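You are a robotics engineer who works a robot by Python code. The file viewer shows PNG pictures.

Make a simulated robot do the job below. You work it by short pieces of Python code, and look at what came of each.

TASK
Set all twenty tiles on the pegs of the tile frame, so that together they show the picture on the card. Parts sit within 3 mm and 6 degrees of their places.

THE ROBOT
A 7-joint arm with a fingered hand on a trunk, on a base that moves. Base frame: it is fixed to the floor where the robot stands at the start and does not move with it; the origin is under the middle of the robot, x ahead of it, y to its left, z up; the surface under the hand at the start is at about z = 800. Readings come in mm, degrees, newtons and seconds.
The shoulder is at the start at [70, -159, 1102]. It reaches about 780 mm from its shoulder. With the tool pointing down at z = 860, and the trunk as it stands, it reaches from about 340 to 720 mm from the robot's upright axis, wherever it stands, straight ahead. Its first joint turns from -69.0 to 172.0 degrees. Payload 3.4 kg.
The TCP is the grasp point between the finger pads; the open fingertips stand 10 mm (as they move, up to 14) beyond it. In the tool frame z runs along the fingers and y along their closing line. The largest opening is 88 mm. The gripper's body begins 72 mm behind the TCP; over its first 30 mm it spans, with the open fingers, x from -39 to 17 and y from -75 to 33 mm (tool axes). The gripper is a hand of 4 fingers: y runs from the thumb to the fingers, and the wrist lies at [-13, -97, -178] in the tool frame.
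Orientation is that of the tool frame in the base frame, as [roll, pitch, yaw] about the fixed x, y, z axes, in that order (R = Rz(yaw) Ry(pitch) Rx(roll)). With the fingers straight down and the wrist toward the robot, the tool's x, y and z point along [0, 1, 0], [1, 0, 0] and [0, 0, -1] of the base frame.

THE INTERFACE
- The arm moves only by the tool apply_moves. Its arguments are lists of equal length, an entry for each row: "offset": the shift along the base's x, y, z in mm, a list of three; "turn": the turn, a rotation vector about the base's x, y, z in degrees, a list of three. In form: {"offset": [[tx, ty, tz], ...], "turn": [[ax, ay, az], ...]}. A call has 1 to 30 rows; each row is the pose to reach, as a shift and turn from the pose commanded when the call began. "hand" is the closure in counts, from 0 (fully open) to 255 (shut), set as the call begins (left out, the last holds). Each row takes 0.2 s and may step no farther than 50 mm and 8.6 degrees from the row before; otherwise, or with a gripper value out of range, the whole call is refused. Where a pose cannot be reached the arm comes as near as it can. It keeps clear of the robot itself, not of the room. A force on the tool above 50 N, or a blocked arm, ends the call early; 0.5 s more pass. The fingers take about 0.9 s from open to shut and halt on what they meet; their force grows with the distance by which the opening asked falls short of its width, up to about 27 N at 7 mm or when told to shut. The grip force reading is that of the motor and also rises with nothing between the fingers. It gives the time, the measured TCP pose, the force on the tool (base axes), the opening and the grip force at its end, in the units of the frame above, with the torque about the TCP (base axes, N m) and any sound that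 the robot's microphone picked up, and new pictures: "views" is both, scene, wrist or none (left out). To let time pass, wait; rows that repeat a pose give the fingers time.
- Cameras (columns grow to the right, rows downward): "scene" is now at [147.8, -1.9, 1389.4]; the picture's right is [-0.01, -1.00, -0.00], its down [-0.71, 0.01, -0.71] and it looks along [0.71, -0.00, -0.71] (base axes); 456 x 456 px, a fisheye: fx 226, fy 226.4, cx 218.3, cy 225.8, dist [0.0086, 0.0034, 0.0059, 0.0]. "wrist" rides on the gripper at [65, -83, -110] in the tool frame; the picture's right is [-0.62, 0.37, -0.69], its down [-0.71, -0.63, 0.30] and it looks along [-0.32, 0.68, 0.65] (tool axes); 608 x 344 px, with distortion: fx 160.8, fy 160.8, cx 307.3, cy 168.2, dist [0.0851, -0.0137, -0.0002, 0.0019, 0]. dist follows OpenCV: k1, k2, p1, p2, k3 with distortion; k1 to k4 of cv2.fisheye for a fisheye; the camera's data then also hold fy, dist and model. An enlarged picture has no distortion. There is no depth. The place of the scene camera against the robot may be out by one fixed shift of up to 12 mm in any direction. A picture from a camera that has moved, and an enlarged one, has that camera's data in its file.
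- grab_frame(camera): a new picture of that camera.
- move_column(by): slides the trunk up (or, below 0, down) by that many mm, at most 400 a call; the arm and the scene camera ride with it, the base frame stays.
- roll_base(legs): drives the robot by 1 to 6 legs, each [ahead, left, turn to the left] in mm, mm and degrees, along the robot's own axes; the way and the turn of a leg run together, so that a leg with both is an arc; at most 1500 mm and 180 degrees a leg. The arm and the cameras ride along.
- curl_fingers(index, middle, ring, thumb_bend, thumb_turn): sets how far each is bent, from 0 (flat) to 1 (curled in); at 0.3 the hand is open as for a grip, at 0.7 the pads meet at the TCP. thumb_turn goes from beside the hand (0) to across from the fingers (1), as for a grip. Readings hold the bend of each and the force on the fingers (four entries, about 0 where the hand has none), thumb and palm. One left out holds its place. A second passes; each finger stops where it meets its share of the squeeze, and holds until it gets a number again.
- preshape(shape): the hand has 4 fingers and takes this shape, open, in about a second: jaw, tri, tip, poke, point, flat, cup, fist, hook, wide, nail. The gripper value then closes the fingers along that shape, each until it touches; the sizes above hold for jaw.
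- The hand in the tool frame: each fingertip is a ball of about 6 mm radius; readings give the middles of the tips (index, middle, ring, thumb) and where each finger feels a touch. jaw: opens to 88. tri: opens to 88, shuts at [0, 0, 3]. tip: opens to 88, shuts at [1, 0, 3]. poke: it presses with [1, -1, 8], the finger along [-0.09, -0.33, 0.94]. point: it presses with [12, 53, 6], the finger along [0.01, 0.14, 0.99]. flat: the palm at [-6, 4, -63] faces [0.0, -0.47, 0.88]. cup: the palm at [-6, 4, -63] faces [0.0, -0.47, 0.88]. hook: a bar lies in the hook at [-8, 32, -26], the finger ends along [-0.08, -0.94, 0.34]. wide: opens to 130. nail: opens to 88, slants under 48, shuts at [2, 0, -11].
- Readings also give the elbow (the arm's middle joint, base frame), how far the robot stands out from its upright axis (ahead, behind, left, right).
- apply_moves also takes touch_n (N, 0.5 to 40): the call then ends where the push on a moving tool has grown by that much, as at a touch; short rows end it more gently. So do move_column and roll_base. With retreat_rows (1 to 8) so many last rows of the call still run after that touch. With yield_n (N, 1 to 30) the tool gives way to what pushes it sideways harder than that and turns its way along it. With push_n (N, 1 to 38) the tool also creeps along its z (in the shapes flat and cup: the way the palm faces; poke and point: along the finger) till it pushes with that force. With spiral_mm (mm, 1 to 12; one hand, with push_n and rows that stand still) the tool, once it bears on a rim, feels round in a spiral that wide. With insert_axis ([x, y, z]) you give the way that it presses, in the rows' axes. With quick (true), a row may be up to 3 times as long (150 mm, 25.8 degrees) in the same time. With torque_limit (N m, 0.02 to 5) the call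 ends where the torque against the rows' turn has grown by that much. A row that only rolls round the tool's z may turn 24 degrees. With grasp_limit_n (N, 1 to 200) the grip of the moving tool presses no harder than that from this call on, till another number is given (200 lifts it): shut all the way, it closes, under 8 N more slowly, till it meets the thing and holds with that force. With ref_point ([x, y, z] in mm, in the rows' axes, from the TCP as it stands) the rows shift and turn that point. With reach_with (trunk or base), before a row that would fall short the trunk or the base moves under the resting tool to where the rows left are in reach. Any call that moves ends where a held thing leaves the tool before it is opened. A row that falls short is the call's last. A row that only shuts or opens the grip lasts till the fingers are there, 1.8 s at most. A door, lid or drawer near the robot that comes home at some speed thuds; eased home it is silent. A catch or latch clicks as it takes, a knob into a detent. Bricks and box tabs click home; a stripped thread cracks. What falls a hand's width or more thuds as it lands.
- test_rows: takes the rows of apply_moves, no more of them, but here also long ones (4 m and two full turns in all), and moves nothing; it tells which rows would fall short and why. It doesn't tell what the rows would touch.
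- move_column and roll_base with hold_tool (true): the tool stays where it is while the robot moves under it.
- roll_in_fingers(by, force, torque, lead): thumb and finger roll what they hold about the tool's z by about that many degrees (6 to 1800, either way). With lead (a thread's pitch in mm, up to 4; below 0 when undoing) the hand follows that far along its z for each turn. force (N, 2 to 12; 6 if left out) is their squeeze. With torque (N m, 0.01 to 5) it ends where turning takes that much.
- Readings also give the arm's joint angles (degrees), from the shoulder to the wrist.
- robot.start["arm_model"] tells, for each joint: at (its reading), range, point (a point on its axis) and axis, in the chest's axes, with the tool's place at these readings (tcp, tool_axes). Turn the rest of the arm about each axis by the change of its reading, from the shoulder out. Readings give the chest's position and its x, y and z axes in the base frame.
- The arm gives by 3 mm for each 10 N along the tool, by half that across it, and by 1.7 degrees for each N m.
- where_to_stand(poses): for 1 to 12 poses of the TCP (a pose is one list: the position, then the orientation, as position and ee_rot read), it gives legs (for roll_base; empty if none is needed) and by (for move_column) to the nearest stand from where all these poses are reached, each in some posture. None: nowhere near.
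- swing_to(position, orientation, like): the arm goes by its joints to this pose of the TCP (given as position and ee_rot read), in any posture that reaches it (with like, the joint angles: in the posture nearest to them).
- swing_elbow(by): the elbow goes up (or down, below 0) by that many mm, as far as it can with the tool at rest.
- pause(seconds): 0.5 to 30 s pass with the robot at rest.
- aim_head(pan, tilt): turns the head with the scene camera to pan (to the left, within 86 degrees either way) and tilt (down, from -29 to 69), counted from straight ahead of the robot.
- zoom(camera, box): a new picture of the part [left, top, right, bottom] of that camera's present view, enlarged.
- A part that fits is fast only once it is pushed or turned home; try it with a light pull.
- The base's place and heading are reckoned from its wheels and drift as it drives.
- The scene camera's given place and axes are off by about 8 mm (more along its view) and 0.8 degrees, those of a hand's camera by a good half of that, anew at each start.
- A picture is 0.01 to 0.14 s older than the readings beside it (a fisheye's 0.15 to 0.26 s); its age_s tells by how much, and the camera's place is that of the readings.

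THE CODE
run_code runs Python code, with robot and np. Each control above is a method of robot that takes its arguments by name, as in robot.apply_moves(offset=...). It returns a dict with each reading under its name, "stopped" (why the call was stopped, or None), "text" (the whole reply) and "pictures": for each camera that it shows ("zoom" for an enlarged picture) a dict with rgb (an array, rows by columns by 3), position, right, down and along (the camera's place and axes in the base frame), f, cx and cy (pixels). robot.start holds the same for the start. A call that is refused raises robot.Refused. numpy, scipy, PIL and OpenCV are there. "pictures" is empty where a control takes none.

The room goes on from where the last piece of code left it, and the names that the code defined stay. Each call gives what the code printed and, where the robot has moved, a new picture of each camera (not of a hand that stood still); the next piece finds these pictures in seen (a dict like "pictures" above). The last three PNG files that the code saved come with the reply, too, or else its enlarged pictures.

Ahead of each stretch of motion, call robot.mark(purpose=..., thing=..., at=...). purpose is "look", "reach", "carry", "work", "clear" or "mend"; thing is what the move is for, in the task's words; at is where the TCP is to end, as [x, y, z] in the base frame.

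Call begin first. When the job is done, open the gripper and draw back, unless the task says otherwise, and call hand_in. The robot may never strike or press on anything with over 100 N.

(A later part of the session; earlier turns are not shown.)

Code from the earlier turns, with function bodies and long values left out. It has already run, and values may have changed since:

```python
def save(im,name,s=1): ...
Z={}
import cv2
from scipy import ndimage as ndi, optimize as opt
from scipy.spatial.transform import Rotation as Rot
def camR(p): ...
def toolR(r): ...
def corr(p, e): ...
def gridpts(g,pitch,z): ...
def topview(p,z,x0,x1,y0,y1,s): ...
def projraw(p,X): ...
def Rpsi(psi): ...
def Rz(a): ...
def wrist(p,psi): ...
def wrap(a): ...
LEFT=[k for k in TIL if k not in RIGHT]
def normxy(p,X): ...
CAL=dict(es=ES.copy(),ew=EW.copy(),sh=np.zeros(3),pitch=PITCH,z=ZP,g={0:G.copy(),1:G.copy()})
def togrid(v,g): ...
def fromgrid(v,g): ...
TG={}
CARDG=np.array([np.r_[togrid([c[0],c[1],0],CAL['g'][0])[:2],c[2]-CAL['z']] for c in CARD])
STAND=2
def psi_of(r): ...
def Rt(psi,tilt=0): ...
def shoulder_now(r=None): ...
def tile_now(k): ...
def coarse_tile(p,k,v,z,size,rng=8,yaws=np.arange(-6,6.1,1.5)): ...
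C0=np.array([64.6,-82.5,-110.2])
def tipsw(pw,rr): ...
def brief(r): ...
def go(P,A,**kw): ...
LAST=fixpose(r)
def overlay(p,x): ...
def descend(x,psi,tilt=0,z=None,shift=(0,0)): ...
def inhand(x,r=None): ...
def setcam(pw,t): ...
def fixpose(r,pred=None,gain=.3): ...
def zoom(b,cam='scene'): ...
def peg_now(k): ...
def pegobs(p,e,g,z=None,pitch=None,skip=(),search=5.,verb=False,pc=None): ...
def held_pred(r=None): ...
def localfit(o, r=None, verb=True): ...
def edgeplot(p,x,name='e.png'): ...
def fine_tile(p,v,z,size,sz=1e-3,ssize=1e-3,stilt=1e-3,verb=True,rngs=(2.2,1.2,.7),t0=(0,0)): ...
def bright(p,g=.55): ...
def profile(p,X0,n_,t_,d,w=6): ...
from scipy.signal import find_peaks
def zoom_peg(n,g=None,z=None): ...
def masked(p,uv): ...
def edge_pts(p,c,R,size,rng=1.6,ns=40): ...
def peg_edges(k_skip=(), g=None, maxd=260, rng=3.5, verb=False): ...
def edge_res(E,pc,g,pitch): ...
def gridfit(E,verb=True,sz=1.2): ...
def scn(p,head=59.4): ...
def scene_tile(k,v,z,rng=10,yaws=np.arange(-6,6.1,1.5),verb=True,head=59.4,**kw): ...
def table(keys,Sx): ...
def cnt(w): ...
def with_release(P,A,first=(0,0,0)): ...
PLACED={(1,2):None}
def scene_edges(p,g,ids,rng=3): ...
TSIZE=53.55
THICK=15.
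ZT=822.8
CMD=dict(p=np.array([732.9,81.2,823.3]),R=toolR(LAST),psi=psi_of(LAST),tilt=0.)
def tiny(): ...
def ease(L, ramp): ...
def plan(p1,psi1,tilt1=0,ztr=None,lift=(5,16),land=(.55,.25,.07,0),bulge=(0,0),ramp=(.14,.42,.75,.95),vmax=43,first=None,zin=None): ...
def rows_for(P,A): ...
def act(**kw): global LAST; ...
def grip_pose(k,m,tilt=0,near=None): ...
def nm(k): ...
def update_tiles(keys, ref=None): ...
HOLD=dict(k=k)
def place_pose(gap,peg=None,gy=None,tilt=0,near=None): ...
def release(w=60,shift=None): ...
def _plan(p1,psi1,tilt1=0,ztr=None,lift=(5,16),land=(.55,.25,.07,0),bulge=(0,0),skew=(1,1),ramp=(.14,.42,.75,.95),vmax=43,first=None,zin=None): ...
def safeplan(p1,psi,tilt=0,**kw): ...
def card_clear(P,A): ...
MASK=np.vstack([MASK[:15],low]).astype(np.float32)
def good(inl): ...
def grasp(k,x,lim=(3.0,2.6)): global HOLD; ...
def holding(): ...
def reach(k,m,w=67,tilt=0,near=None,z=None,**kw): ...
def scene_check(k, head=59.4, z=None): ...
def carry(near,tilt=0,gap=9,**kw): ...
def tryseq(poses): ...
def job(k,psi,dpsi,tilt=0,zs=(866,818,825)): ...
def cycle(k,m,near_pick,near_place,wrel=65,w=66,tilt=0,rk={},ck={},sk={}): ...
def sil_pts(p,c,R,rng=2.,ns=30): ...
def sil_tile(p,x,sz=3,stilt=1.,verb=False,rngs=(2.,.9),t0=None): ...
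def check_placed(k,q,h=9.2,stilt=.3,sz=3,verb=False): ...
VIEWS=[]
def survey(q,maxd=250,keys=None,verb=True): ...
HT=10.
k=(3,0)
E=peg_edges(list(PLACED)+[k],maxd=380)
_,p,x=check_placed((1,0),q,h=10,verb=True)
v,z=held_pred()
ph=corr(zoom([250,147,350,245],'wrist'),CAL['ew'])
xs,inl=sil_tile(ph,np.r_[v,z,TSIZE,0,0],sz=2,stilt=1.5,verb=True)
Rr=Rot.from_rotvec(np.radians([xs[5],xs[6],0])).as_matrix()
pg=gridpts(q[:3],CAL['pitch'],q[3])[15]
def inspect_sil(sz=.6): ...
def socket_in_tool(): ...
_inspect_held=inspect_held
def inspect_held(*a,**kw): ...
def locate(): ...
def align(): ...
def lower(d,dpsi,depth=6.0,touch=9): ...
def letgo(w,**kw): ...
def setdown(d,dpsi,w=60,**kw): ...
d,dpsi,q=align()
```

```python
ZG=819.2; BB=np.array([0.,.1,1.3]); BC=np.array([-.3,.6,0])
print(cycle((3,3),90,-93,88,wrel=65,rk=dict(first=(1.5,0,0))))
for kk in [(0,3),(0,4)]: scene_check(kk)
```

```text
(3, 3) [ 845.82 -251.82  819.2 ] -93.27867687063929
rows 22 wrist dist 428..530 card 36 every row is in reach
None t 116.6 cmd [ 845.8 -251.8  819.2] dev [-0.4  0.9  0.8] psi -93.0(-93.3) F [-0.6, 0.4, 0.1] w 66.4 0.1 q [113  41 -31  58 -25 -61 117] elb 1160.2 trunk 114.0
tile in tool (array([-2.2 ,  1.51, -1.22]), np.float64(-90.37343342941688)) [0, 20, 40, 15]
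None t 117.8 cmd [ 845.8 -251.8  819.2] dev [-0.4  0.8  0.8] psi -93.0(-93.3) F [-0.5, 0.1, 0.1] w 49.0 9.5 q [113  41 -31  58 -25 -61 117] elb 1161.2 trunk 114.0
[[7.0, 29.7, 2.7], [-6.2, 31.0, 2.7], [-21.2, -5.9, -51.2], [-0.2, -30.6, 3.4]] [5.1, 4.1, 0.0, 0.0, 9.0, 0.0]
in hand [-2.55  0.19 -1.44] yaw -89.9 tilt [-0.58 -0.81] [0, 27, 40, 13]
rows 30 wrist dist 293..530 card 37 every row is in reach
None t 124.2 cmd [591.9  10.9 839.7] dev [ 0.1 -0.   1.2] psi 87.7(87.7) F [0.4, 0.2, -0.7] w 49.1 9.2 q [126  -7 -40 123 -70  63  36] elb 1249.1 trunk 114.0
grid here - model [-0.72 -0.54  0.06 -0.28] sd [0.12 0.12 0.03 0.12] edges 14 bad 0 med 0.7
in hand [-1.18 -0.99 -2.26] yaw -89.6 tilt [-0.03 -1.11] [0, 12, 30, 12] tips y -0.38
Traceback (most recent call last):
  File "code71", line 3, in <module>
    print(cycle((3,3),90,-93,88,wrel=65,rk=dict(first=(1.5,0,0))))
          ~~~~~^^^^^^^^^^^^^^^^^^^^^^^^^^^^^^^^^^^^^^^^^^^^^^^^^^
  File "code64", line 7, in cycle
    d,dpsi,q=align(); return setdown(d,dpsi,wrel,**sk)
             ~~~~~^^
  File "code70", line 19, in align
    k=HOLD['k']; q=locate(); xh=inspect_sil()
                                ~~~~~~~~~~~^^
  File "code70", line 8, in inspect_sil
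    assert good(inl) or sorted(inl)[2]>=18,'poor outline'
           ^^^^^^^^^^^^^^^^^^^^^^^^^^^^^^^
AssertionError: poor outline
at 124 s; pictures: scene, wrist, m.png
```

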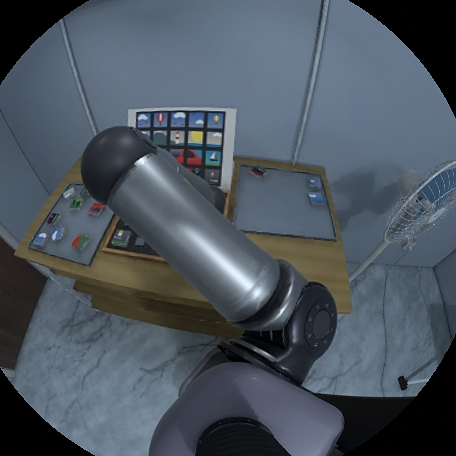

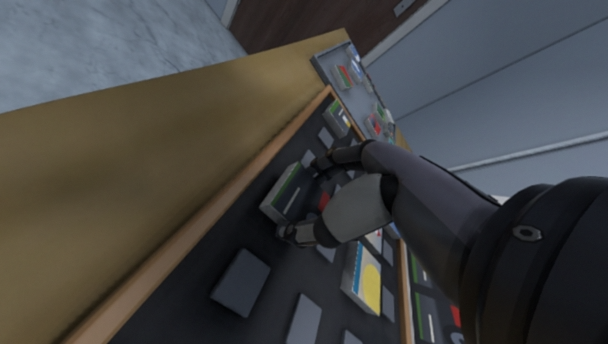

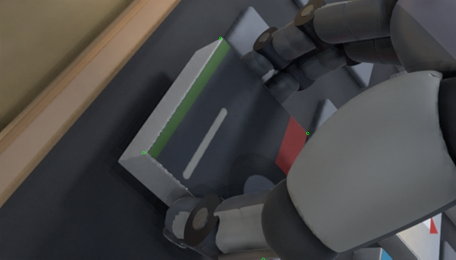

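```python
def inspect_held(*a,**kw):
    x=_inspect_held(*a,**kw); HOLD['p']=HOLD['p']+(C0-HOLD['p'])*.0125; return x
def good_sil(inl): return max(inl[0],inl[2])>=10 and max(inl[1],inl[3])>=10 and sum(inl)>=40
import re
def inspect_sil(sz=.6):
    v,z=held_pred(); p=corr(zoom([250,147,350,245],'wrist'),CAL['ew']); k=HOLD['k']
    v2,_=coarse_tile(p,k,v,z-1.2,TSIZE,3,[-2,-1,0,1,2]); c=p['position']; v2[:2]=c[:2]+(v2[:2]-c[:2])*(c[2]-z)/(c[2]-z+1.2)
    x,inl=sil_tile(p,np.r_[v2,z,TSIZE,0,0],sz=sz,stilt=1.5); save(cv2.resize(overlay(p,x),None,fx=.5,fy=.5,interpolation=cv2.INTER_AREA),'m.png')
    a,yw=inhand(x); n_=toolR(LAST).T@(Rot.from_rotvec(np.radians([x[5],x[6],0])).as_matrix()[:,2])
    tp=np.array(LAST['fingertips']); print('in hand',a,'yaw %.1f'%yw,'tilt',x[5:],inl,'tips y %.2f'%(tp[:2,1].mean()/2+tp[3,1]/2))
    assert good_sil(inl),'poor outline'
    HOLD.update(p=a,yaw=yw,n=n_); return x
HOLD['p']=np.array([-1.71,-.84,-2.8])
d,dpsi,q=align(); print(setdown(d,dpsi,65))
for kk in [(0,3),(0,4)]: scene_check(kk)
```

```text
grid here - model [-0.72 -0.54  0.06 -0.28] sd [0.12 0.12 0.03 0.12] edges 14 bad 0 med 0.7
in hand [-1.15 -1.41 -2.81] yaw -89.6 tilt [0.04 0.28] [0, 13, 30, 11] tips y -0.38
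to go [ 0.34  1.11 -9.24] turn -0.16 true-cmd [0.78 0.52 1.  ]
None t 125.4 cmd [592.3  12.  824.5] dev [-0.7  0.5  2.3] psi 87.6(87.6) F [-1.1, 1.3, 1.1] w 47.8 9.0 q [124  -6 -39 122 -68  62  34] elb 1240.0 trunk 114.0
grid here - model [-0.43  0.12 -0.04 -1.05] sd [0.17 0.11 0.05 0.11] edges 11 bad 0 med 0.66
in hand [-1.53 -0.95 -2.89] yaw -88.7 tilt [0.23 0.49] [0, 13, 30, 11] tips y -0.35
to go [0.34 0.11 4.48] turn -1.10 true-cmd [0.02 0.18 2.43]
SUNK 4.5 finger forces [4.8, 4.6, 0.1, 0.1, 8.0, 0.0]
None t 126.8 cmd [592.3  12.  824.5] dev [-0.9 -1.1  1.2] psi 87.7(87.6) F [-0.5, 0.7, 0.1] w 65.8 0.0 q [124  -6 -39 123 -68  62  34] elb 1240.0 trunk 114.0
finger forces [0.0, 0.0, 0.0, 0.0, 0.0, 0.1] tips [[6.5, 38.9, 3.2], [-6.8, 38.9, 3.0], [-20.5, -5.5, -47.2], [0.1, -40.0, 2.5]]
grid here - model [-0.26  0.19 -0.01 -1.09] sd [0.12 0.1  0.03 0.08] edges 11 bad 0 med 0.15
(3, 3) offset, height over peg [-0.72 -0.77 10.14] yaw 0.1 tilt [-0.02  0.12] [0, 19, 30, 11]
True
scene (0, 3) [-0.62  0.48 -0.17] err 1.3
scene (0, 4) [-0.6   0.74 -0.39] err 1.6
at 127 s; pictures: scene, wrist, m.png
```

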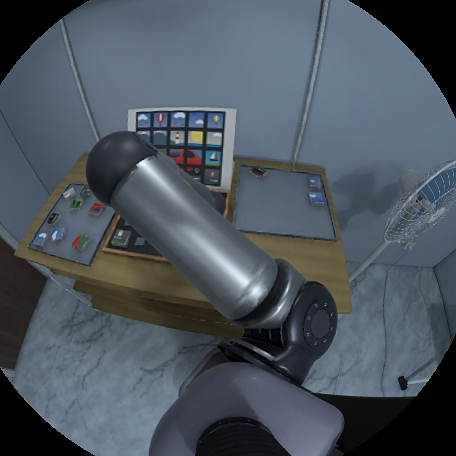

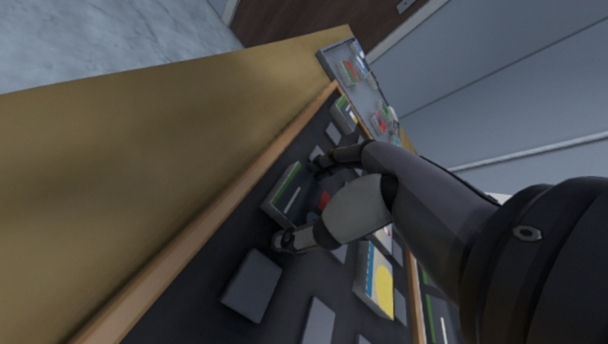

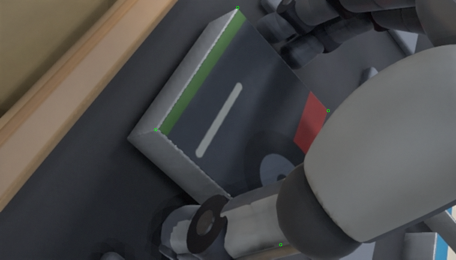

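```python
def dists(keys,Sx):
    for k in keys:
        t=tile_now(k); g=peg_now(k); s=''
        for m in (0,90,180,-90):
            a=wrap(t[2]+m); b=wrap(CAL['g'][STAND][2]+m)
            s+=' | %4d (%3d) > %4d (%3d)'%(a,np.linalg.norm(wrist([t[0],t[1],820],a)-Sx),b,np.linalg.norm(wrist([g[0],g[1],826],b)-Sx))
        print(k,s)
for Sx in ([336,215,1103],): print(Sx); dists(LEFT,np.array(Sx))
up=[(CMD['p']+[0,0,40],CMD['psi'],0)]
tryseq(up+job((0,4),-2,-90,-9)); tiny()
```

```text
[336, 215, 1103]
(1, 4)  | -131 (691) >   -2 (421) |  -41 (577) >   87 (556) |   48 (508) >  177 (565) |  138 (634) >  -92 (433)
(3, 4)  |  -86 (595) >   -2 (336) |    3 (468) >   87 (464) |   93 (536) >  177 (450) | -176 (650) >  -92 (317)
(2, 4)  |  -92 (569) >   -2 (375) |   -2 (444) >   87 (508) |   87 (517) >  177 (507) |  177 (628) >  -92 (374)
(2, 3)  |  -84 (519) >   -2 (329) |    5 (412) >   87 (462) |   95 (514) >  177 (477) | -174 (603) >  -92 (349)
(2, 0)  | -166 (594) >   -2 (256) |  -76 (532) >   87 (370) |   13 (409) >  177 (442) |  103 (486) >  -92 (352)
(2, 2)  |  168 (514) >   -2 (291) | -101 (478) >   87 (423) |  -11 (346) >  177 (456) |   78 (394) >  -92 (337)
(3, 2)  |   84 (427) >   -2 (239) |  174 (561) >   87 (369) |  -95 (564) >  177 (392) |   -5 (430) >  -92 (273)
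(0, 0)  |  106 (367) >   -2 (385) | -163 (484) >   87 (499) |  -73 (445) >  177 (575) |   16 (314) >  -92 (479)
(0, 2)  |   -1 (391) >   -2 (409) |   88 (369) >   87 (539) |  178 (504) >  177 (585) |  -91 (519) >  -92 (468)
(2, 1)  | -107 (372) >   -2 (265) |  -17 (246) >   87 (391) |   72 (247) >  177 (444) |  162 (373) >  -92 (338)
[318, 566, 573, 566, 558, 564] 8 would fall short: row 6, 7, 8 (row 6: joint 7 at its end (1 is at the shoulder); short by 69.0 mm and 15.0 degrees; another posture of the arm reaches the last pose; with reach_with the robot looks for a place from which the rows are in reach)
at 127 s; pictures: scene, wrist, ok.png
```

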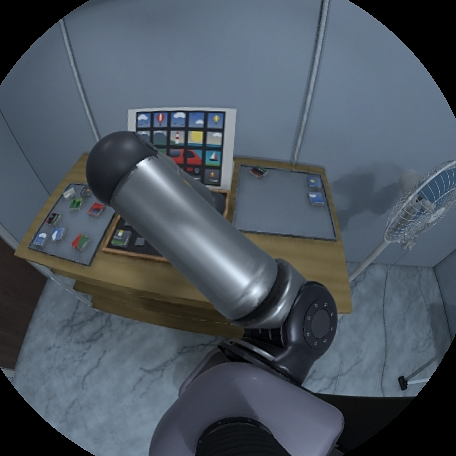

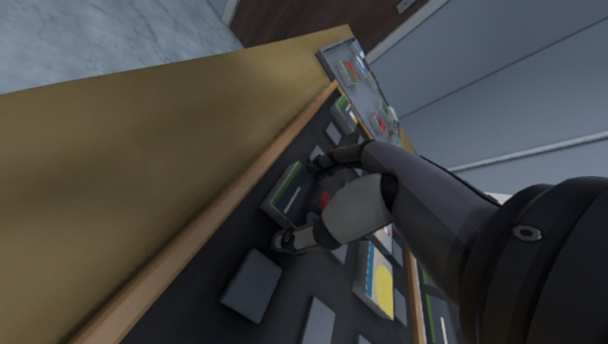

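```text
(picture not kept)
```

```python
t=tile_now((0,4)); g=peg_now((0,4)); tl=-9
pick=[([t[0],t[1],866],-2,tl),([t[0],t[1],819],-2,tl),([t[0],t[1],866],-2,tl)]; place=[([g[0],g[1],866],-92,tl),([g[0],g[1],825],-92,tl)]
for mid in [([800,-260,866],-47,tl),([850,-330,866],-70,tl),([800,-150,866],-10,tl),([760,-200,866],-20,tl),([830,-300,866],-92,tl),([740,-260,866],-60,tl)]:
    print(mid,end=' '); tryseq(up+pick+[mid]+place)
print('0,3 first'); tryseq(up+job((0,3),-84,172)); tiny()
```

```text
([800, -260, 866], -47, -9) [318, 566, 573, 566, 428, 558, 564] 8 would fall short: row 6, 7, 8 (row 6: joint 7 at its end (1 is at the shoulder); short by 47.0 mm and 9.0 degrees; another posture of the arm reaches the last pose; with reach_with the robot looks for a place from which the rows are in reach)
([850, -330, 866], -70, -9) [318, 566, 573, 566, 511, 558, 564] 9 would fall short: row 7, 8, 9 (row 7: joint 7 at its end (1 is at the shoulder); short by 78.0 mm and 34.0 degrees; another posture of the arm reaches the last pose; with reach_with the robot looks for a place from which the rows are in reach)
([800, -150, 866], -10, -9) [318, 566, 573, 566, 403, 558, 564] 9 would fall short: row 7, 8, 9 (row 7: joint 7 at its end (1 is at the shoulder); short by 30.0 mm and 30.0 degrees; another posture of the arm reaches the last pose; with reach_with the robot looks for a place from which the rows are in reach)
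([760, -200, 866], -20, -9) [318, 566, 573, 566, 363, 558, 564] 9 every row is in reach
([830, -300, 866], -92, -9) [318, 566, 573, 566, 529, 558, 564] 9 would fall short: row 6, 7, 8, 9 (row 6: joint 7 at its end (1 is at the shoulder); short by 24.0 mm and 12.0 degrees; another posture of the arm reaches the last pose; with reach_with the robot looks for a place from which the rows are in reach)
([740, -260, 866], -60, -9) [318, 566, 573, 566, 390, 558, 564] 9 would fall short: row 7, 8, 9 (row 7: joint 7 at its end (1 is at the shoulder); short by 81.0 mm and 17.0 degrees; another posture of the arm reaches the last pose; with reach_with the robot looks for a place from which the rows are in reach)
0,3 first
[318, 525, 532, 525, 505, 511] 12 every row is in reach
at 127 s; pictures: scene, wrist, ok.png
```

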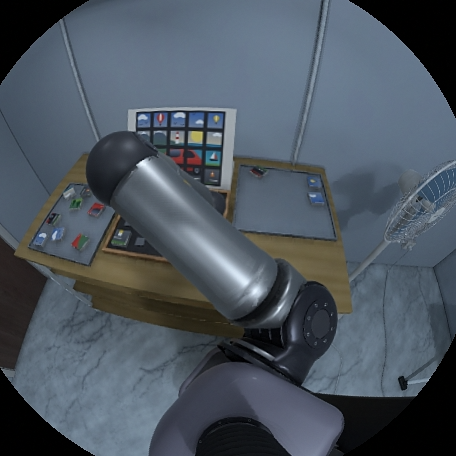

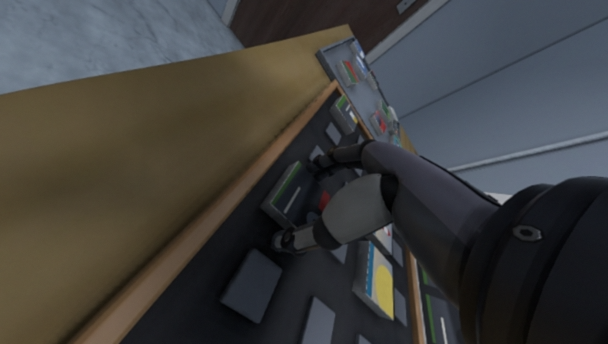

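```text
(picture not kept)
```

```python
def _plan(p1,psi1,tilt1=0,ztr=None,lift=(5,16),land=(.55,.25,.07,0),bulge=(0,0),skew=(1,1),ramp=(.14,.42,.75,.95),vmax=43,first=None,zin=None,late=1.):
    p0=CMD['p']; p1=np.array(p1,float); a0=np.array([CMD['psi'],CMD['tilt']]); a1=np.array([psi1,tilt1],float)
    ztr=ztr or 866; zin=zin or min(ztr,p1[2]+24)
    q0=p0+(0 if first is None else np.array(first))
    U=np.linspace(0,1,201); sh=U**skew[0]*(1-U)**skew[1]; sh/=sh.max()
    XY=q0[:2]+(p1[:2]-q0[:2])*U[:,None]+np.array(bulge)*sh[:,None]
    s=np.r_[0,np.cumsum(np.linalg.norm(np.diff(XY,axis=0),axis=1))]+U*1e-6; w=s/s[-1]; w=w**late if late>=1 else 1-(1-w)**(1/late)
    c=np.r_[0,np.cumsum(np.maximum(np.diff(s)/vmax,np.diff(w)*np.linalg.norm(a1-a0)/8.35))]; h=ease(c[-1],ramp)
    if len(h)+len(lift)+len(land)-1>30: h=ease(c[-1],(.3,.75))
    n=len(h); P=[];A=[]
    for l in lift: P.append(np.r_[q0[:2],p0[2]+l]); A.append(a0)
    zs=p0[2]+(lift[-1] if len(lift) else 0)
    for i,u in enumerate(h):
        z=zs+(ztr-zs)*(1-(1-min(1,(i+1)/3.5))**2); z+=(zin-ztr)*(1-min(1,(n-1-i)/3.))**2 if n>3 else (zin-z)*u
        P.append([np.interp(u*c[-1],c,XY[:,0]),np.interp(u*c[-1],c,XY[:,1]),z]); A.append(a0+(a1-a0)*np.interp(u*c[-1],c,w))
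    for l in land: P.append(np.r_[p1[:2],p1[2]+(zin-p1[2])*l]); A.append(a1)
    P=np.array(P);A=np.array(A)
    if len(P)>30 and len(land)>2: return _plan(p1,psi1,tilt1,ztr,lift,(.45,.12,0) if len(land)==4 else (.3,0),bulge,skew,ramp,vmax,first,zin,late)
    return P,A
def reachable(P,A,extra=None):
    if extra is not None: P=np.vstack([P,P[-1]+extra])[-30:] if len(P)<30 else P; A=np.vstack([A,A[-1]])[:len(P)]
    off,turn=rows_for(P,A); return 'every row' in robot.test_rows(offset=off,turn=turn)['text']
def safeplan(p1,psi,tilt=0,**kw):
    if 'bulge' in kw: return _plan(p1,psi,tilt,**kw)
    need=min(26,card_clear([np.array(p1)],[[psi,tilt]])-5,card_clear([CMD['p']],[[CMD['psi'],CMD['tilt']]])-5); Sx=shoulder_now(); best=None; n=0
    opts=[(b,sk,la) for b in (0,-20,20,-35,35,-50,50,-65,65,-80,80,-110,110) for sk in ((1,1),(3,1),(1,3),(6,1),(1,6)) for la in (1,1.5,1/1.5,2.2,1/2.2) if b or sk==(1,1)]
    opts.sort(key=lambda o:abs(o[0])+45*abs(np.log(o[2]))+2*(max(o[1])-1))
    for b,sk,la in opts:
        P,A=_plan(p1,psi,tilt,bulge=(b,0),skew=sk,late=la,**kw)
        if len(P)>30: continue
        d=np.array([np.linalg.norm(p+Rt(*a)@[-12.5,-97,-178]-Sx) for p,a in zip(P,A)])
        sc=min(d.min()-min(285,d[0]-10,d[-1]-10),max(555,d[0]+4,d[-1]+4)-d.max())
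        if sc>=0: sc=min(sc,card_clear(P,A)-need)
        if sc>=0:
            n+=1
            if not reachable(P,A): sc=-1000
        if best is None or sc>best[0]: best=(sc,P,A,b,sk,la)
        if sc>=0 or n>90: break
    if best[3] or best[5]!=1 or best[0]<0: print('bulge',best[3:],'margin %.0f'%best[0],'tests',n)
    return best[1],best[2]
k=(0,4); x=reach(k,-90,w=66,near=-2,tilt=-9)
if x is not None:
    grasp(k,x); r=carry(-92,tilt=-9)
    if r: d,dpsi,q=align()
```

```text
(0, 4) [ 943.86 -454.81  819.2 ] -1.636582397099545
rows 24 wrist dist 315..573 card 108 every row is in reach
None t 132.3 cmd [ 943.9 -454.8  819.2] dev [ 0.5 -1.5  1.7] psi -1.8(-1.6) F [0.0, 0.1, -0.5] w 65.8 0.0 q [ 76  69 -50  25 -94  40 135] elb 1067.8 trunk 114.0
tile in tool (array([ 0.44, -2.55, -2.18]), np.float64(89.2179202210944)) [40, 14, 13, 35]
None t 133.6 cmd [ 943.9 -454.8  819.2] dev [ 0.6 -1.4  1.7] psi -1.8(-1.6) F [0.8, 0.1, 0.4] w 50.2 8.7 q [ 76  69 -50  25 -94  40 135] elb 1067.8 trunk 114.0
[[7.3, 31.3, 3.8], [-7.1, 30.7, 3.3], [-21.6, -6.2, -52.1], [0.3, -31.9, 2.7]] [4.2, 4.3, 0.1, 0.0, 8.3, 0.0]
in hand [ 0.56  0.04 -1.92] yaw 89.5 tilt [-0.17 -0.07] [40, 16, 18, 32]
bulge (35, (1, 3), 0.6666666666666666) margin -0 tests 91
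rows 21 wrist dist 534..570 card 26 would fall short: row 7, 8, 9, 10, 11, 12, 13, 14, 15, 16, 17, 18, 19, 20, 21 (row 7: joint 7 at its end (1 is at the shoulder); short by 9.0 mm and 3.0 degrees; another posture of the arm reaches the last pose; with reach_with the robot looks for a place from which the rows are in reach)
NOT RUN
at 134 s; pictures: scene, wrist, m.png
```

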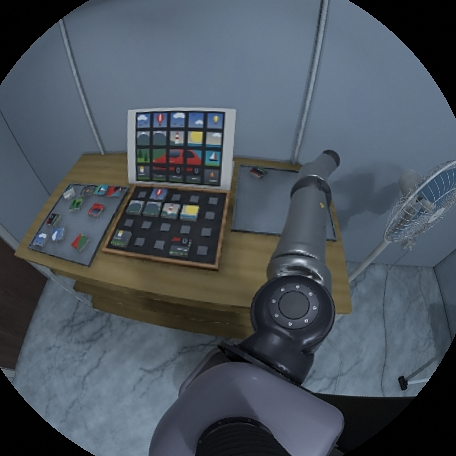

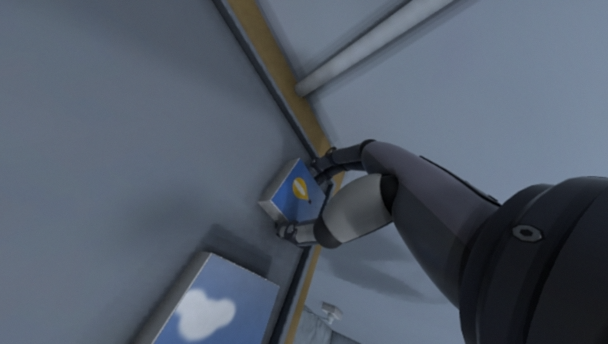

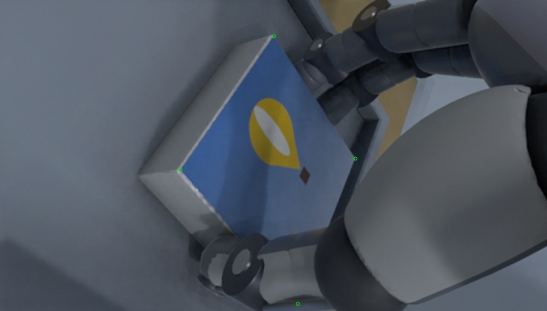

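```python
p1,psi=place_pose(9,tilt=-9,near=-92); p1-=BB+Rpsi(psi)@BC; print(p1,psi)
found=[]
for bx in (-60,-90,-120,-150,-180):
    for sk in ((1,1),(2,1),(1,2)):
        for la in (1,1.6,2.5,4):
            P,A=_plan(p1,psi,-9,bulge=(bx,0),skew=sk,late=la,land=(.5,.15,0),zin=p1[2]+16,lift=(6,19))
            if len(P)>30: continue
            if reachable(P,A): found.append((bx,sk,la,len(P),round(card_clear(P,A))))
print(found); tiny()
```

```text
[793.43 -64.7  838.95] -91.70800842528524
[(-60, (1, 1), 2.5, 23, 47), (-60, (1, 1), 4, 24, 47), (-60, (2, 1), 4, 25, 47), (-60, (1, 2), 2.5, 23, 47), (-60, (1, 2), 4, 24, 46), (-90, (1, 1), 2.5, 23, 47), (-90, (1, 1), 4, 25, 47), (-90, (2, 1), 2.5, 23, 47), (-90, (2, 1), 4, 25, 47), (-90, (1, 2), 1.6, 22, 47), (-90, (1, 2), 2.5, 23, 47), (-90, (1, 2), 4, 25, 47), (-120, (1, 1), 1.6, 22, 47), (-120, (1, 1), 2.5, 24, 47), (-120, (1, 1), 4, 25, 47), (-120, (2, 1), 2.5, 24, 47), (-120, (2, 1), 4, 25, 47), (-120, (1, 2), 1.6, 22, 47), (-120, (1, 2), 2.5, 24, 47), (-120, (1, 2), 4, 25, 47), (-150, (1, 1), 1.6, 22, 47), (-150, (1, 1), 2.5, 24, 47), (-150, (1, 1), 4, 26, 47), (-150, (2, 1), 1.6, 23, 47), (-150, (2, 1), 2.5, 24, 47), (-150, (2, 1), 4, 26, 47), (-150, (1, 2), 1.6, 22, 47), (-150, (1, 2), 2.5, 24, 47), (-150, (1, 2), 4, 26, 47), (-180, (1, 1), 1, 22, 47), (-180, (1, 1), 1.6, 23, 47), (-180, (1, 1), 2.5, 25, 47), (-180, (1, 1), 4, 26, 47), (-180, (2, 1), 1.6, 23, 47), (-180, (2, 1), 2.5, 25, 47), (-180, (2, 1), 4, 27, 47), (-180, (1, 2), 1, 22, 47), (-180, (1, 2), 1.6, 23, 47), (-180, (1, 2), 2.5, 25, 47), (-180, (1, 2), 4, 26, 47)]
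at 134 s; pictures: scene, wrist, ok.png
```

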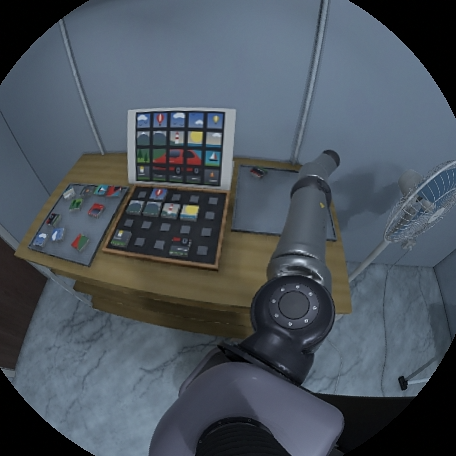

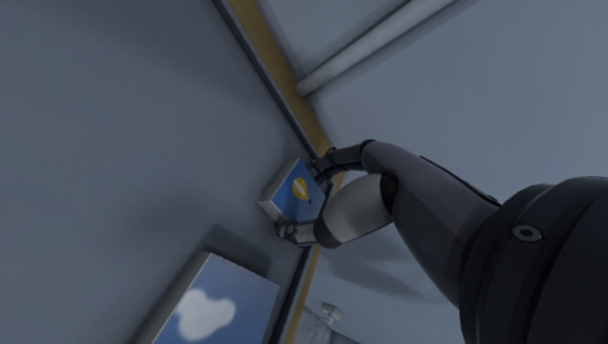

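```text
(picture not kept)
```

```python
r=carry(-92,tilt=-9,bulge=(-105,0),skew=(1,2),late=2.5)
if r: d,dpsi,q=align()
```

```text
rows 23 wrist dist 376..570 card 47 every row is in reach
None t 138.8 cmd [793.4 -64.7 838.9] dev [0.6 1.7 1.7] psi -91.4(-91.7) F [0.6, 0.6, -0.1] w 48.9 8.9 q [103  29 -10  39 -23 -89 122] elb 1126.9 trunk 114.0
grid here - model [1.47 1.37 0.01 0.95] sd [0.24 0.11 0.05 0.15] edges 6 bad 0 med 0.34
in hand [ 1.79 -1.37 -3.06] yaw 89.6 tilt [-0.33 -0.48] [30, 15, 14, 22] tips y -0.95
to go [ 0.18 -0.44 -7.52] turn -0.42 true-cmd [-1.14 -0.35  0.09]
at 139 s; pictures: scene, wrist, m.png
```

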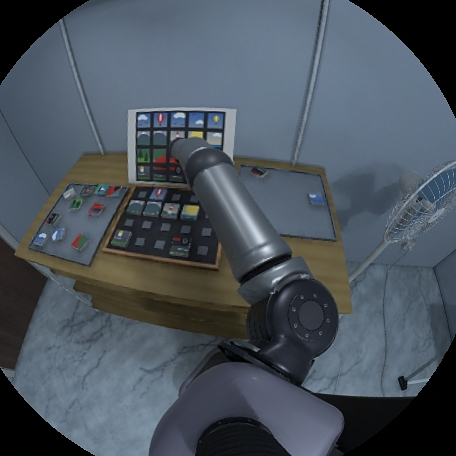

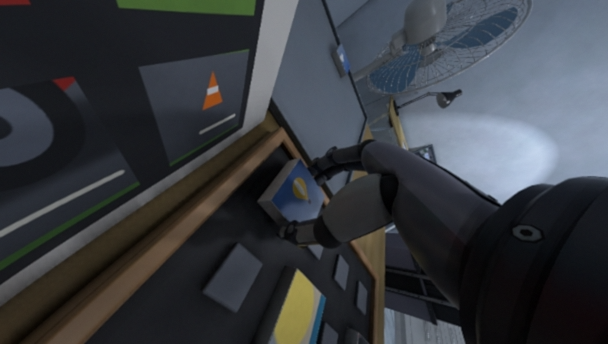

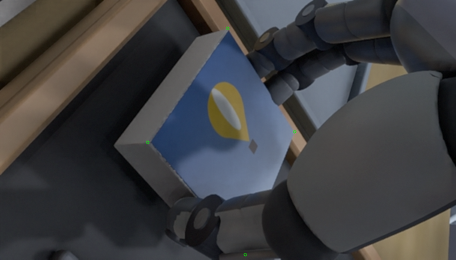

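```python
print(setdown(d,dpsi,60))
for kk in [(0,3),(3,1)]: scene_check(kk)
up=[(CMD['p']+[0,0,40],CMD['psi'],CMD['tilt'])]
tryseq(up+job((0,3),-84,172)); tryseq(up+job((3,1),-36,-146,8))
```

```text
None t 140.0 cmd [793.6 -65.1 825.4] dev [0.5 0.9 0.9] psi -91.9(-92.1) F [0.3, 0.3, 1.6] w 48.8 9.4 q [101  29 -10  38 -23 -88 123] elb 1121.0 trunk 114.0
grid here - model [ 1.63  1.06  0.01 -0.  ] sd [0.24 0.11 0.05 0.13] edges 6 bad 0 med 0.27
in hand [ 1.78 -1.32 -3.21] yaw 89.8 tilt [-0.12 -0.06] [30, 15, 13, 25] tips y -0.95
to go [0.39 0.19 5.4 ] turn -0.09 true-cmd [-1.33 -0.51  0.54]
SUNK 5.4 finger forces [4.2, 4.0, 0.0, 0.0, 8.2, 0.0]
None t 141.4 cmd [793.6 -65.1 825.4] dev [0.2 0.2 0.1] psi -91.9(-92.1) F [0.7, -0.3, -0.5] w 61.1 0.1 q [101  29 -10  38 -23 -88 123] elb 1120.7 trunk 114.0
finger forces [0.0, 0.1, 0.1, 0.0, 0.0, 0.1] tips [[7.1, 36.5, 2.4], [-6.8, 36.0, 3.2], [-21.2, -5.2, -48.2], [0.3, -36.6, 2.3]]
grid here - model [ 1.63  0.7  -0.07 -0.22] sd [0.24 0.1  0.05 0.13] edges 6 bad 0 med 0.09
(0, 4) offset, height over peg [-0.07 -0.13  9.96] yaw 0.1 tilt [-0.06 -0.14] [30, 15, 14, 30]
True
scene (0, 3) [-0.72  0.5  -0.21] err 1.2
scene (3, 1) [-3.99 -0.08 -0.5 ] err 4.4
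[557, 524, 532, 524, 505, 511] 9 every row is in reach
[557, 559, 567, 559, 559, 565] 10 would fall short: row 9, 10 (row 9: joint 6, 7 at its end (1 is at the shoulder); short by 132.0 mm and 36.0 degrees; another posture of the arm reaches the last pose; with reach_with the robot looks for a place from which the rows are in reach)
at 141 s; pictures: scene, wrist, m.png
```

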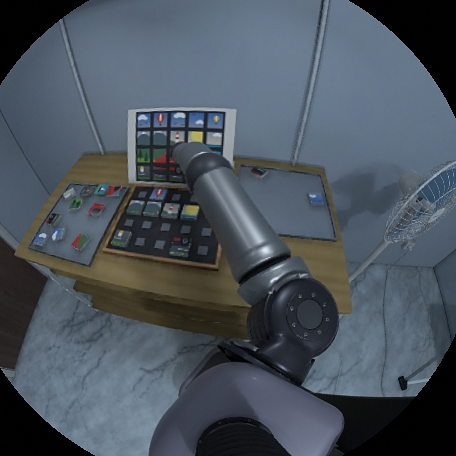

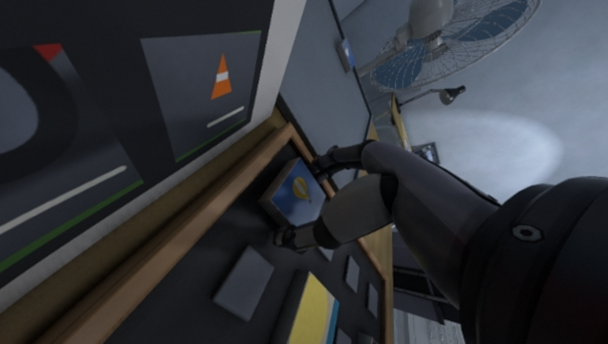

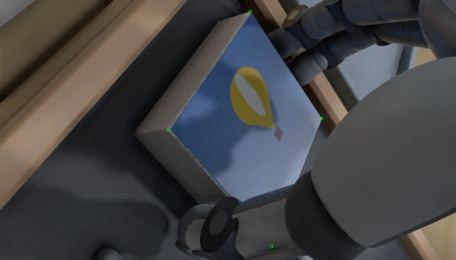

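```python
k=(0,3); x=reach(k,90,w=65,near=-84,z=ZG+1.2,first=(0,1.5,0))
if x is not None:
    grasp(k,x); r=carry(88)
    if r: d,dpsi,q=align()
```

```text
(0, 3) [ 854.15 -444.89  820.4 ] -83.8295198463046
rows 19 wrist dist 504..563 card 42 every row is in reach
None t 146.1 cmd [ 854.1 -444.9  820.4] dev [-0.5 -0.7  1.3] psi -83.9(-83.8) F [-0.1, 0.7, -0.1] w 65.5 0.1 q [137  64 -46  58 -47 -48 102] elb 1165.0 trunk 114.0
tile in tool (array([-1.46, -1.33, -1.  ]), np.float64(-90.44237119487605)) [0, 34, 37, 11]
None t 147.3 cmd [ 854.1 -444.9  820.4] dev [-0.6 -0.3  1.1] psi -83.9(-83.8) F [0.1, 0.3, -0.5] w 49.6 9.1 q [137  64 -46  58 -47 -48 103] elb 1165.0 trunk 114.0
[[6.5, 30.0, 3.2], [-7.7, 30.6, 2.9], [-20.9, -6.3, -50.3], [0.2, -32.1, 3.5]] [4.8, 4.2, 0.1, 0.1, 8.8, 0.0]
in hand [-1.78 -0.75 -1.02] yaw -90.5 tilt [0.14 0.14] [0, 30, 32, 13]
rows 30 wrist dist 408..529 card 37 every row is in reach
None t 153.7 cmd [796.2   4.6 839.6] dev [-0.4  0.   1.3] psi 88.1(88.3) F [0.1, 0.2, 0.2] w 49.5 9.2 q [ 116   27  -37   68 -105   59   65] elb 1187.8 trunk 114.0
grid here - model [ 0.25 -1.07 -0.11 -0.8 ] sd [0.06 0.09 0.03 0.07] edges 14 bad 0 med 0.37
in hand [-1.   -2.09 -2.36] yaw -89.5 tilt [-0.33  0.63] [0, 24, 30, 12] tips y -0.67
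to go [ 0.8  -0.2  -9.27] turn -0.87 true-cmd [-0.51  1.08  1.61]
at 154 s; pictures: scene, wrist, m.png
```

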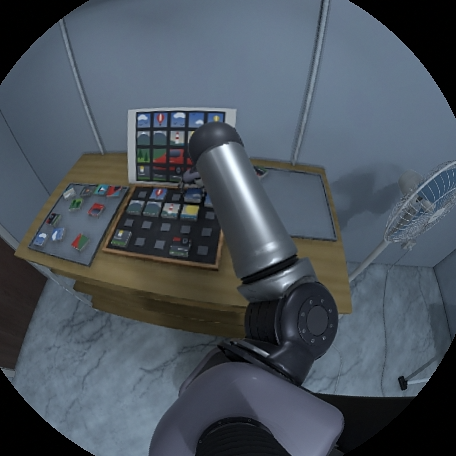

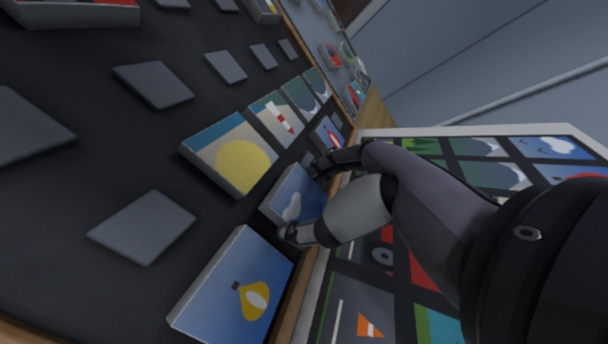

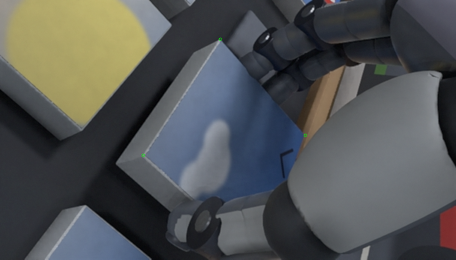

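```python
d2,dp2,q=lower(d,dpsi,depth=5.2)
pth=corr(zoom([235,195,335,275],'wrist'),CAL['ew']); save(bright(pth,.6),'t.png',1.3)
```

```text
None t 154.9 cmd [797.    4.4 825.1] dev [-0.1 -0.1  2.1] psi 87.6(87.5) F [0.7, -1.5, 1.2] w 49.5 9.2 q [ 113   28  -36   67 -104   58   65] elb 1179.8 trunk 114.0
grid here - model [ 0.17 -1.25 -0.1  -0.96] sd [0.06 0.12 0.03 0.08] edges 12 bad 0 med 0.43
in hand [-0.49 -2.17 -2.31] yaw -90.0 tilt [-0.21 -0.22] [0, 26, 22, 12] tips y -1.25
to go [ 0.04 -0.09  4.65] turn 0.05 true-cmd [-0.24  1.22  2.2 ]
SUNK 4.7 finger forces [4.2, 3.4, 0.1, 0.1, 9.0, 0.0]
at 155 s; pictures: scene, wrist, m.png, t.png
```

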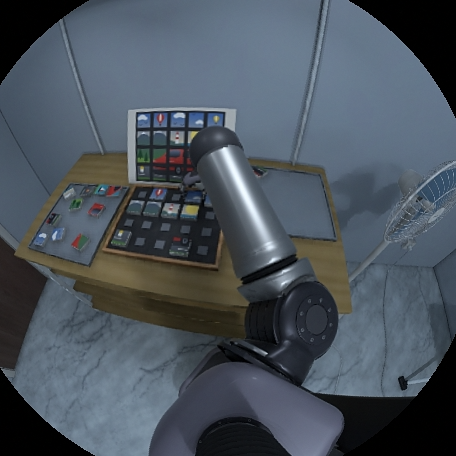

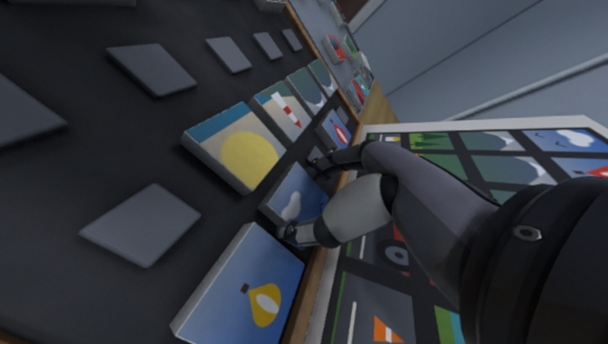

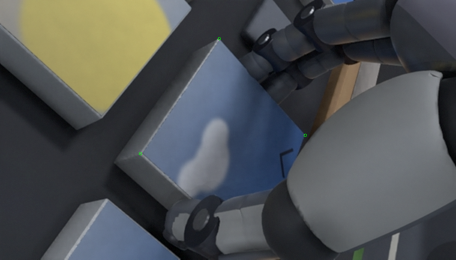

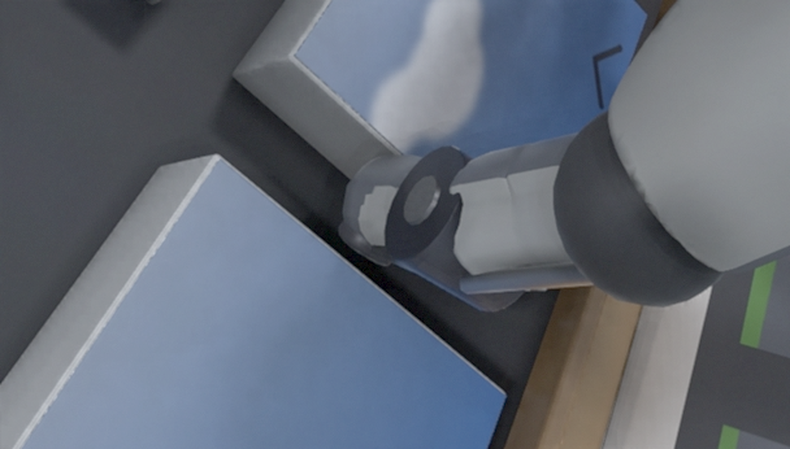

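```python
def letgo_tight(side,w=56.5,nz=2):
    # side: -1 neighbour behind the thumb, +1 behind the fingers
    k=HOLD['k']; robot.mark(purpose='clear',thing=nm(k),at=(CMD['p']+[0,0,20]).round(0).tolist())
    tp=np.array(LAST['fingertips']); ty=tp[:2,1].mean()/2+tp[3,1]/2; s=float(np.clip(ty-side*1.1,-2,2)); v=Rpsi(CMD['psi'])@[0,s,0]; t0=LAST['time']
    rows=[[0,0,0]]*nz+[(v+[0,0,z]).round(2).tolist() for z in (3,11,20)]
    r=act(offset=rows,turn=[[0,0,0]]*len(rows),hand=cnt(w)); print('shift %.1f'%s,'took %.1f'%(r['time']-t0),r['fingertips']); PLACED[k]=None
    q=locate(); PLACED[k],p,x=check_placed(k,q,h=10,stilt=1); survey(q,keys=[kk for kk in PLACED if kk!=k and abs(kk[0]-k[0])+abs(kk[1]-k[1])==1])
    save(cv2.resize(overlay(p,x),None,fx=.5,fy=.5,interpolation=cv2.INTER_AREA),'m.png'); return abs(PLACED[k][2]-10)<1 and np.hypot(*PLACED[k][:2])<1.8
print(letgo_tight(-1,nz=3))
scene_check((3,1))
```

```text
None t 157.1 cmd [797.    4.3 845.1] dev [0.2 0.3 2.4] psi 87.7(87.5) F [0.0, 1.2, -0.8] w 57.3 0.0 q [ 116   27  -37   68 -106   58   66] elb 1189.1 trunk 114.0
shift -0.1 took 2.2 [[6.9, 33.6, 2.6], [-7.2, 33.5, 2.0], [-21.1, -6.1, -47.4], [0.7, -35.1, 3.4]]
grid here - model [ 0.76 -1.15 -0.01 -0.44] sd [0.06 0.1  0.03 0.09] edges 15 bad 0 med 0.7
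(0, 3) offset, height over peg [-0.01  0.3   9.95] yaw 0.2 tilt [0.29 0.07] [13, 30, 21, 20]
   (1, 3) [-0.47  0.13 10.23  0.06] [30, 30, 30, 30]
   (0, 4) [-0.61 -0.44 10.48  0.17] [26, 30, 30, 13]
True
scene (3, 1) [-3.95 -2.46 -0.88] err 9.8
at 157 s; pictures: scene, wrist, m.png
```

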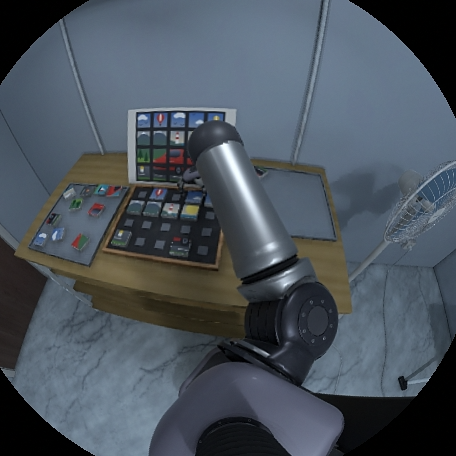

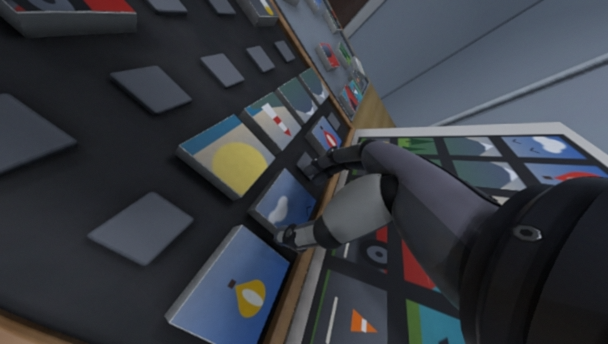

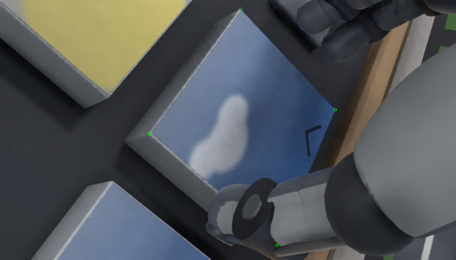

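```python
pr2=Z['rt2']; tv=topview(pr2,ZT-7,930,1060,-330,-130,5); save(bright(dict(rgb=tv),.7),'tv.png',.9)
for y in (-270,-290):
    xs=np.arange(985,1035,.25); prf=profile(pr2,np.array([0,y,ZT-7]),np.array([1.,0,0]),np.array([0.039,1,0]),xs,8); g_=ndi.gaussian_filter1d(prf,2,order=1)*4
    print(y,[(float(xs[i]),round(float(g_[i]))) for i in find_peaks(np.abs(g_),height=2)[0]])
TG[3,1]=togrid([976.3,-225.1,143.6],CAL['g'][2])
up=[(CMD['p']+[0,0,20],CMD['psi'],CMD['tilt']),([830,-200,866],0,6)]
t=tile_now((3,1)); g=peg_now((3,1))
pick=[([t[0],t[1],866],-36,8),([t[0],t[1],820],-36,8),([t[0],t[1],866],-36,8),([830,-230,866],-30,8)]
for mid,e in [([([650,-100,866],-110,8)],-182),([([700,-100,866],60,8)],178)]: tryseq(up+pick+mid+[([g[0],g[1],866],e,8),([g[0],g[1],825],e,8)])
print(card_clear([np.r_[t[:2],820],np.r_[t[:2],866]],[[-36,8]]*2))
```

```text
-270 [(989.25, -3), (996.0, -3), (1000.75, -11), (1003.5, 4), (1011.0, 18), (1017.0, -7)]
-290 [(994.5, -3), (1000.25, -12), (1003.25, 4), (1010.5, 14), (1016.25, -5)]
[502, 412, 555, 562, 555, 407, 403, 557, 563] 12 would fall short: row 11, 12 (row 11: joint 6, 7 at its end (1 is at the shoulder); short by 87.0 mm and 25.0 degrees; another posture of the arm reaches the last pose; with reach_with the robot looks for a place from which the rows are in reach)
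[502, 412, 555, 562, 555, 407, 365, 557, 563] 13 every row is in reach
-3.036256428364336
at 157 s; pictures: scene, wrist, tv.png
```

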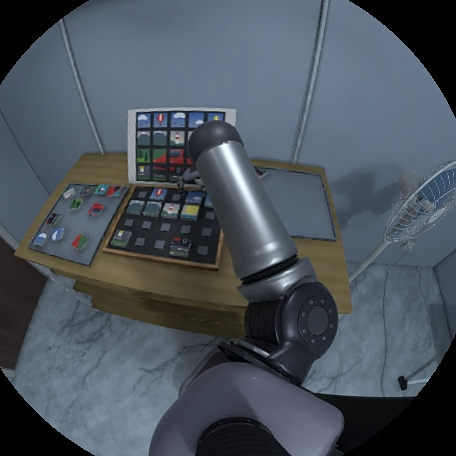

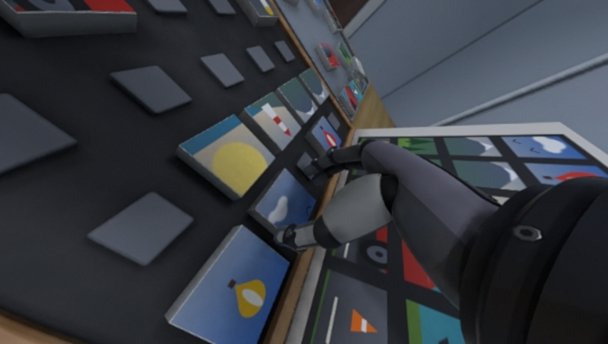

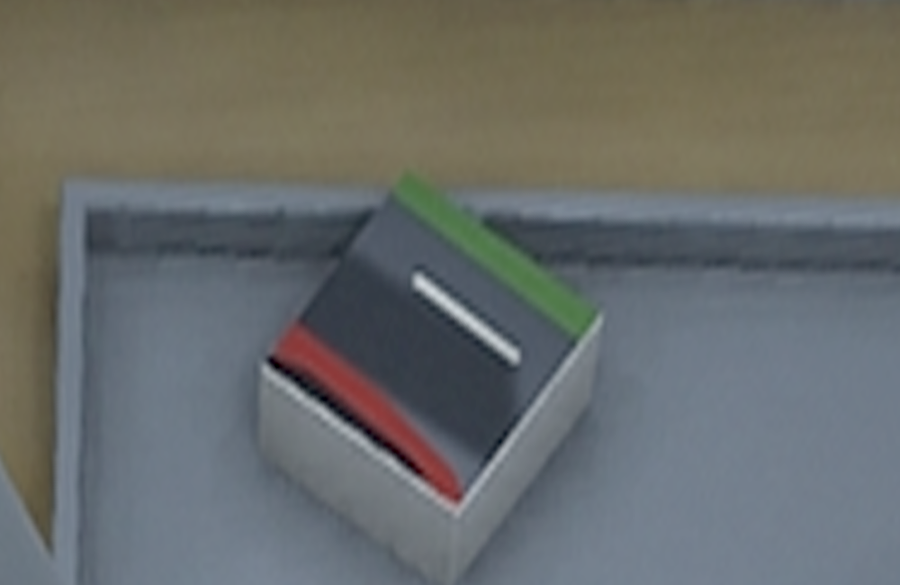

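```python
from scipy.spatial import cKDTree
def card_clear(P,A,verb=False):
    g=CAL['g'][STAND]; C=np.array([np.r_[fromgrid([c[0],c[1],0],g)[:2],c[2]+CAL['z']] for c in CARDG])
    u,v=np.meshgrid(np.linspace(0,1,60),np.linspace(0,1,50)); X=C[3]+u.reshape(-1,1)*(C[2]-C[3])+v.reshape(-1,1)*(C[0]-C[3])
    sph=[([68,-90,-116],18),([40,-88,-130],14),([-13,-97,-178],45),([-10,-55,-120],45),([-10,-10,-80],36),([-10,25,-55],28),([0,42,-25],18),([0,40,3],12),([0,-40,3],10),([0,-48,-40],16)]+[([a,b,5],8) for a in(-24,24) for b in (-24,24)]
    Cc=np.array([s[0] for s in sph],float); rad=np.array([s[1] for s in sph]); T=cKDTree(X); D=np.array([T.query(p+Cc@Rt(*a).T)[0]-rad for p,a in zip(P,A)])
    if verb: print(D.min(0).round(0)[:6])
    return D.min()
for tl in (8,11,14,17):
    p=np.r_[t[:2],820]+Rpsi(-36.4)@[-5,0,0]; print(tl,end=' '); card_clear([p,p+[0,0,20],p+[0,0,46]],[[-36.4,tl]]*3,True)
DB=np.array([8,458,0]); tl=14
pick=[([t[0],t[1],866],-36,tl),([t[0],t[1],820],-36,tl),([t[0],t[1],866],-36,tl),([830,-280,875],-10,tl),([700,-300,880],60,tl)]
tryseq(up+pick+[(np.array([g[0],g[1],866])-DB,178,tl),(np.array([g[0],g[1],825])-DB,178,tl)]); tiny()
```

```text
8 [  1.  35.  74.  52.  78. 110.]
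11 [  7.  42.  81.  57.  81. 112.]
14 [ 14.  49.  89.  63.  85. 114.]
17 [ 21.  56.  96.  68.  88. 116.]
[502, 412, 545, 552, 545, 413, 419, 372, 382] 13 every row is in reach
at 157 s; pictures: scene, wrist, ok.png
```

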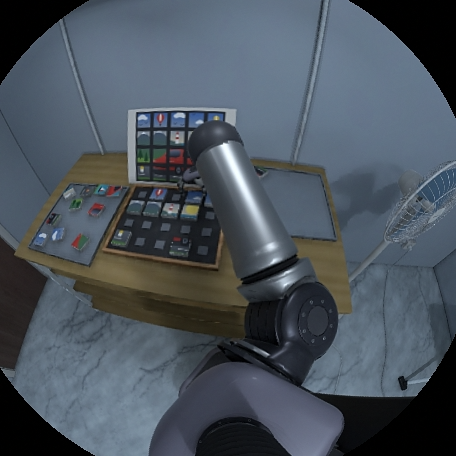

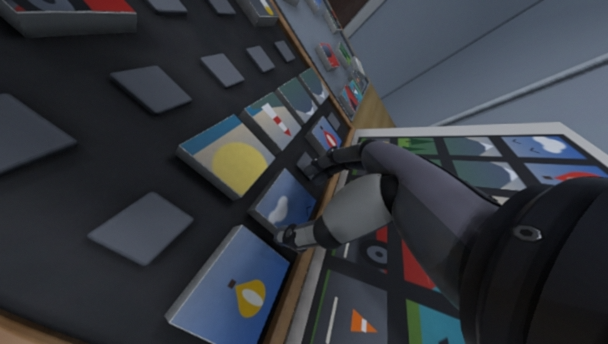

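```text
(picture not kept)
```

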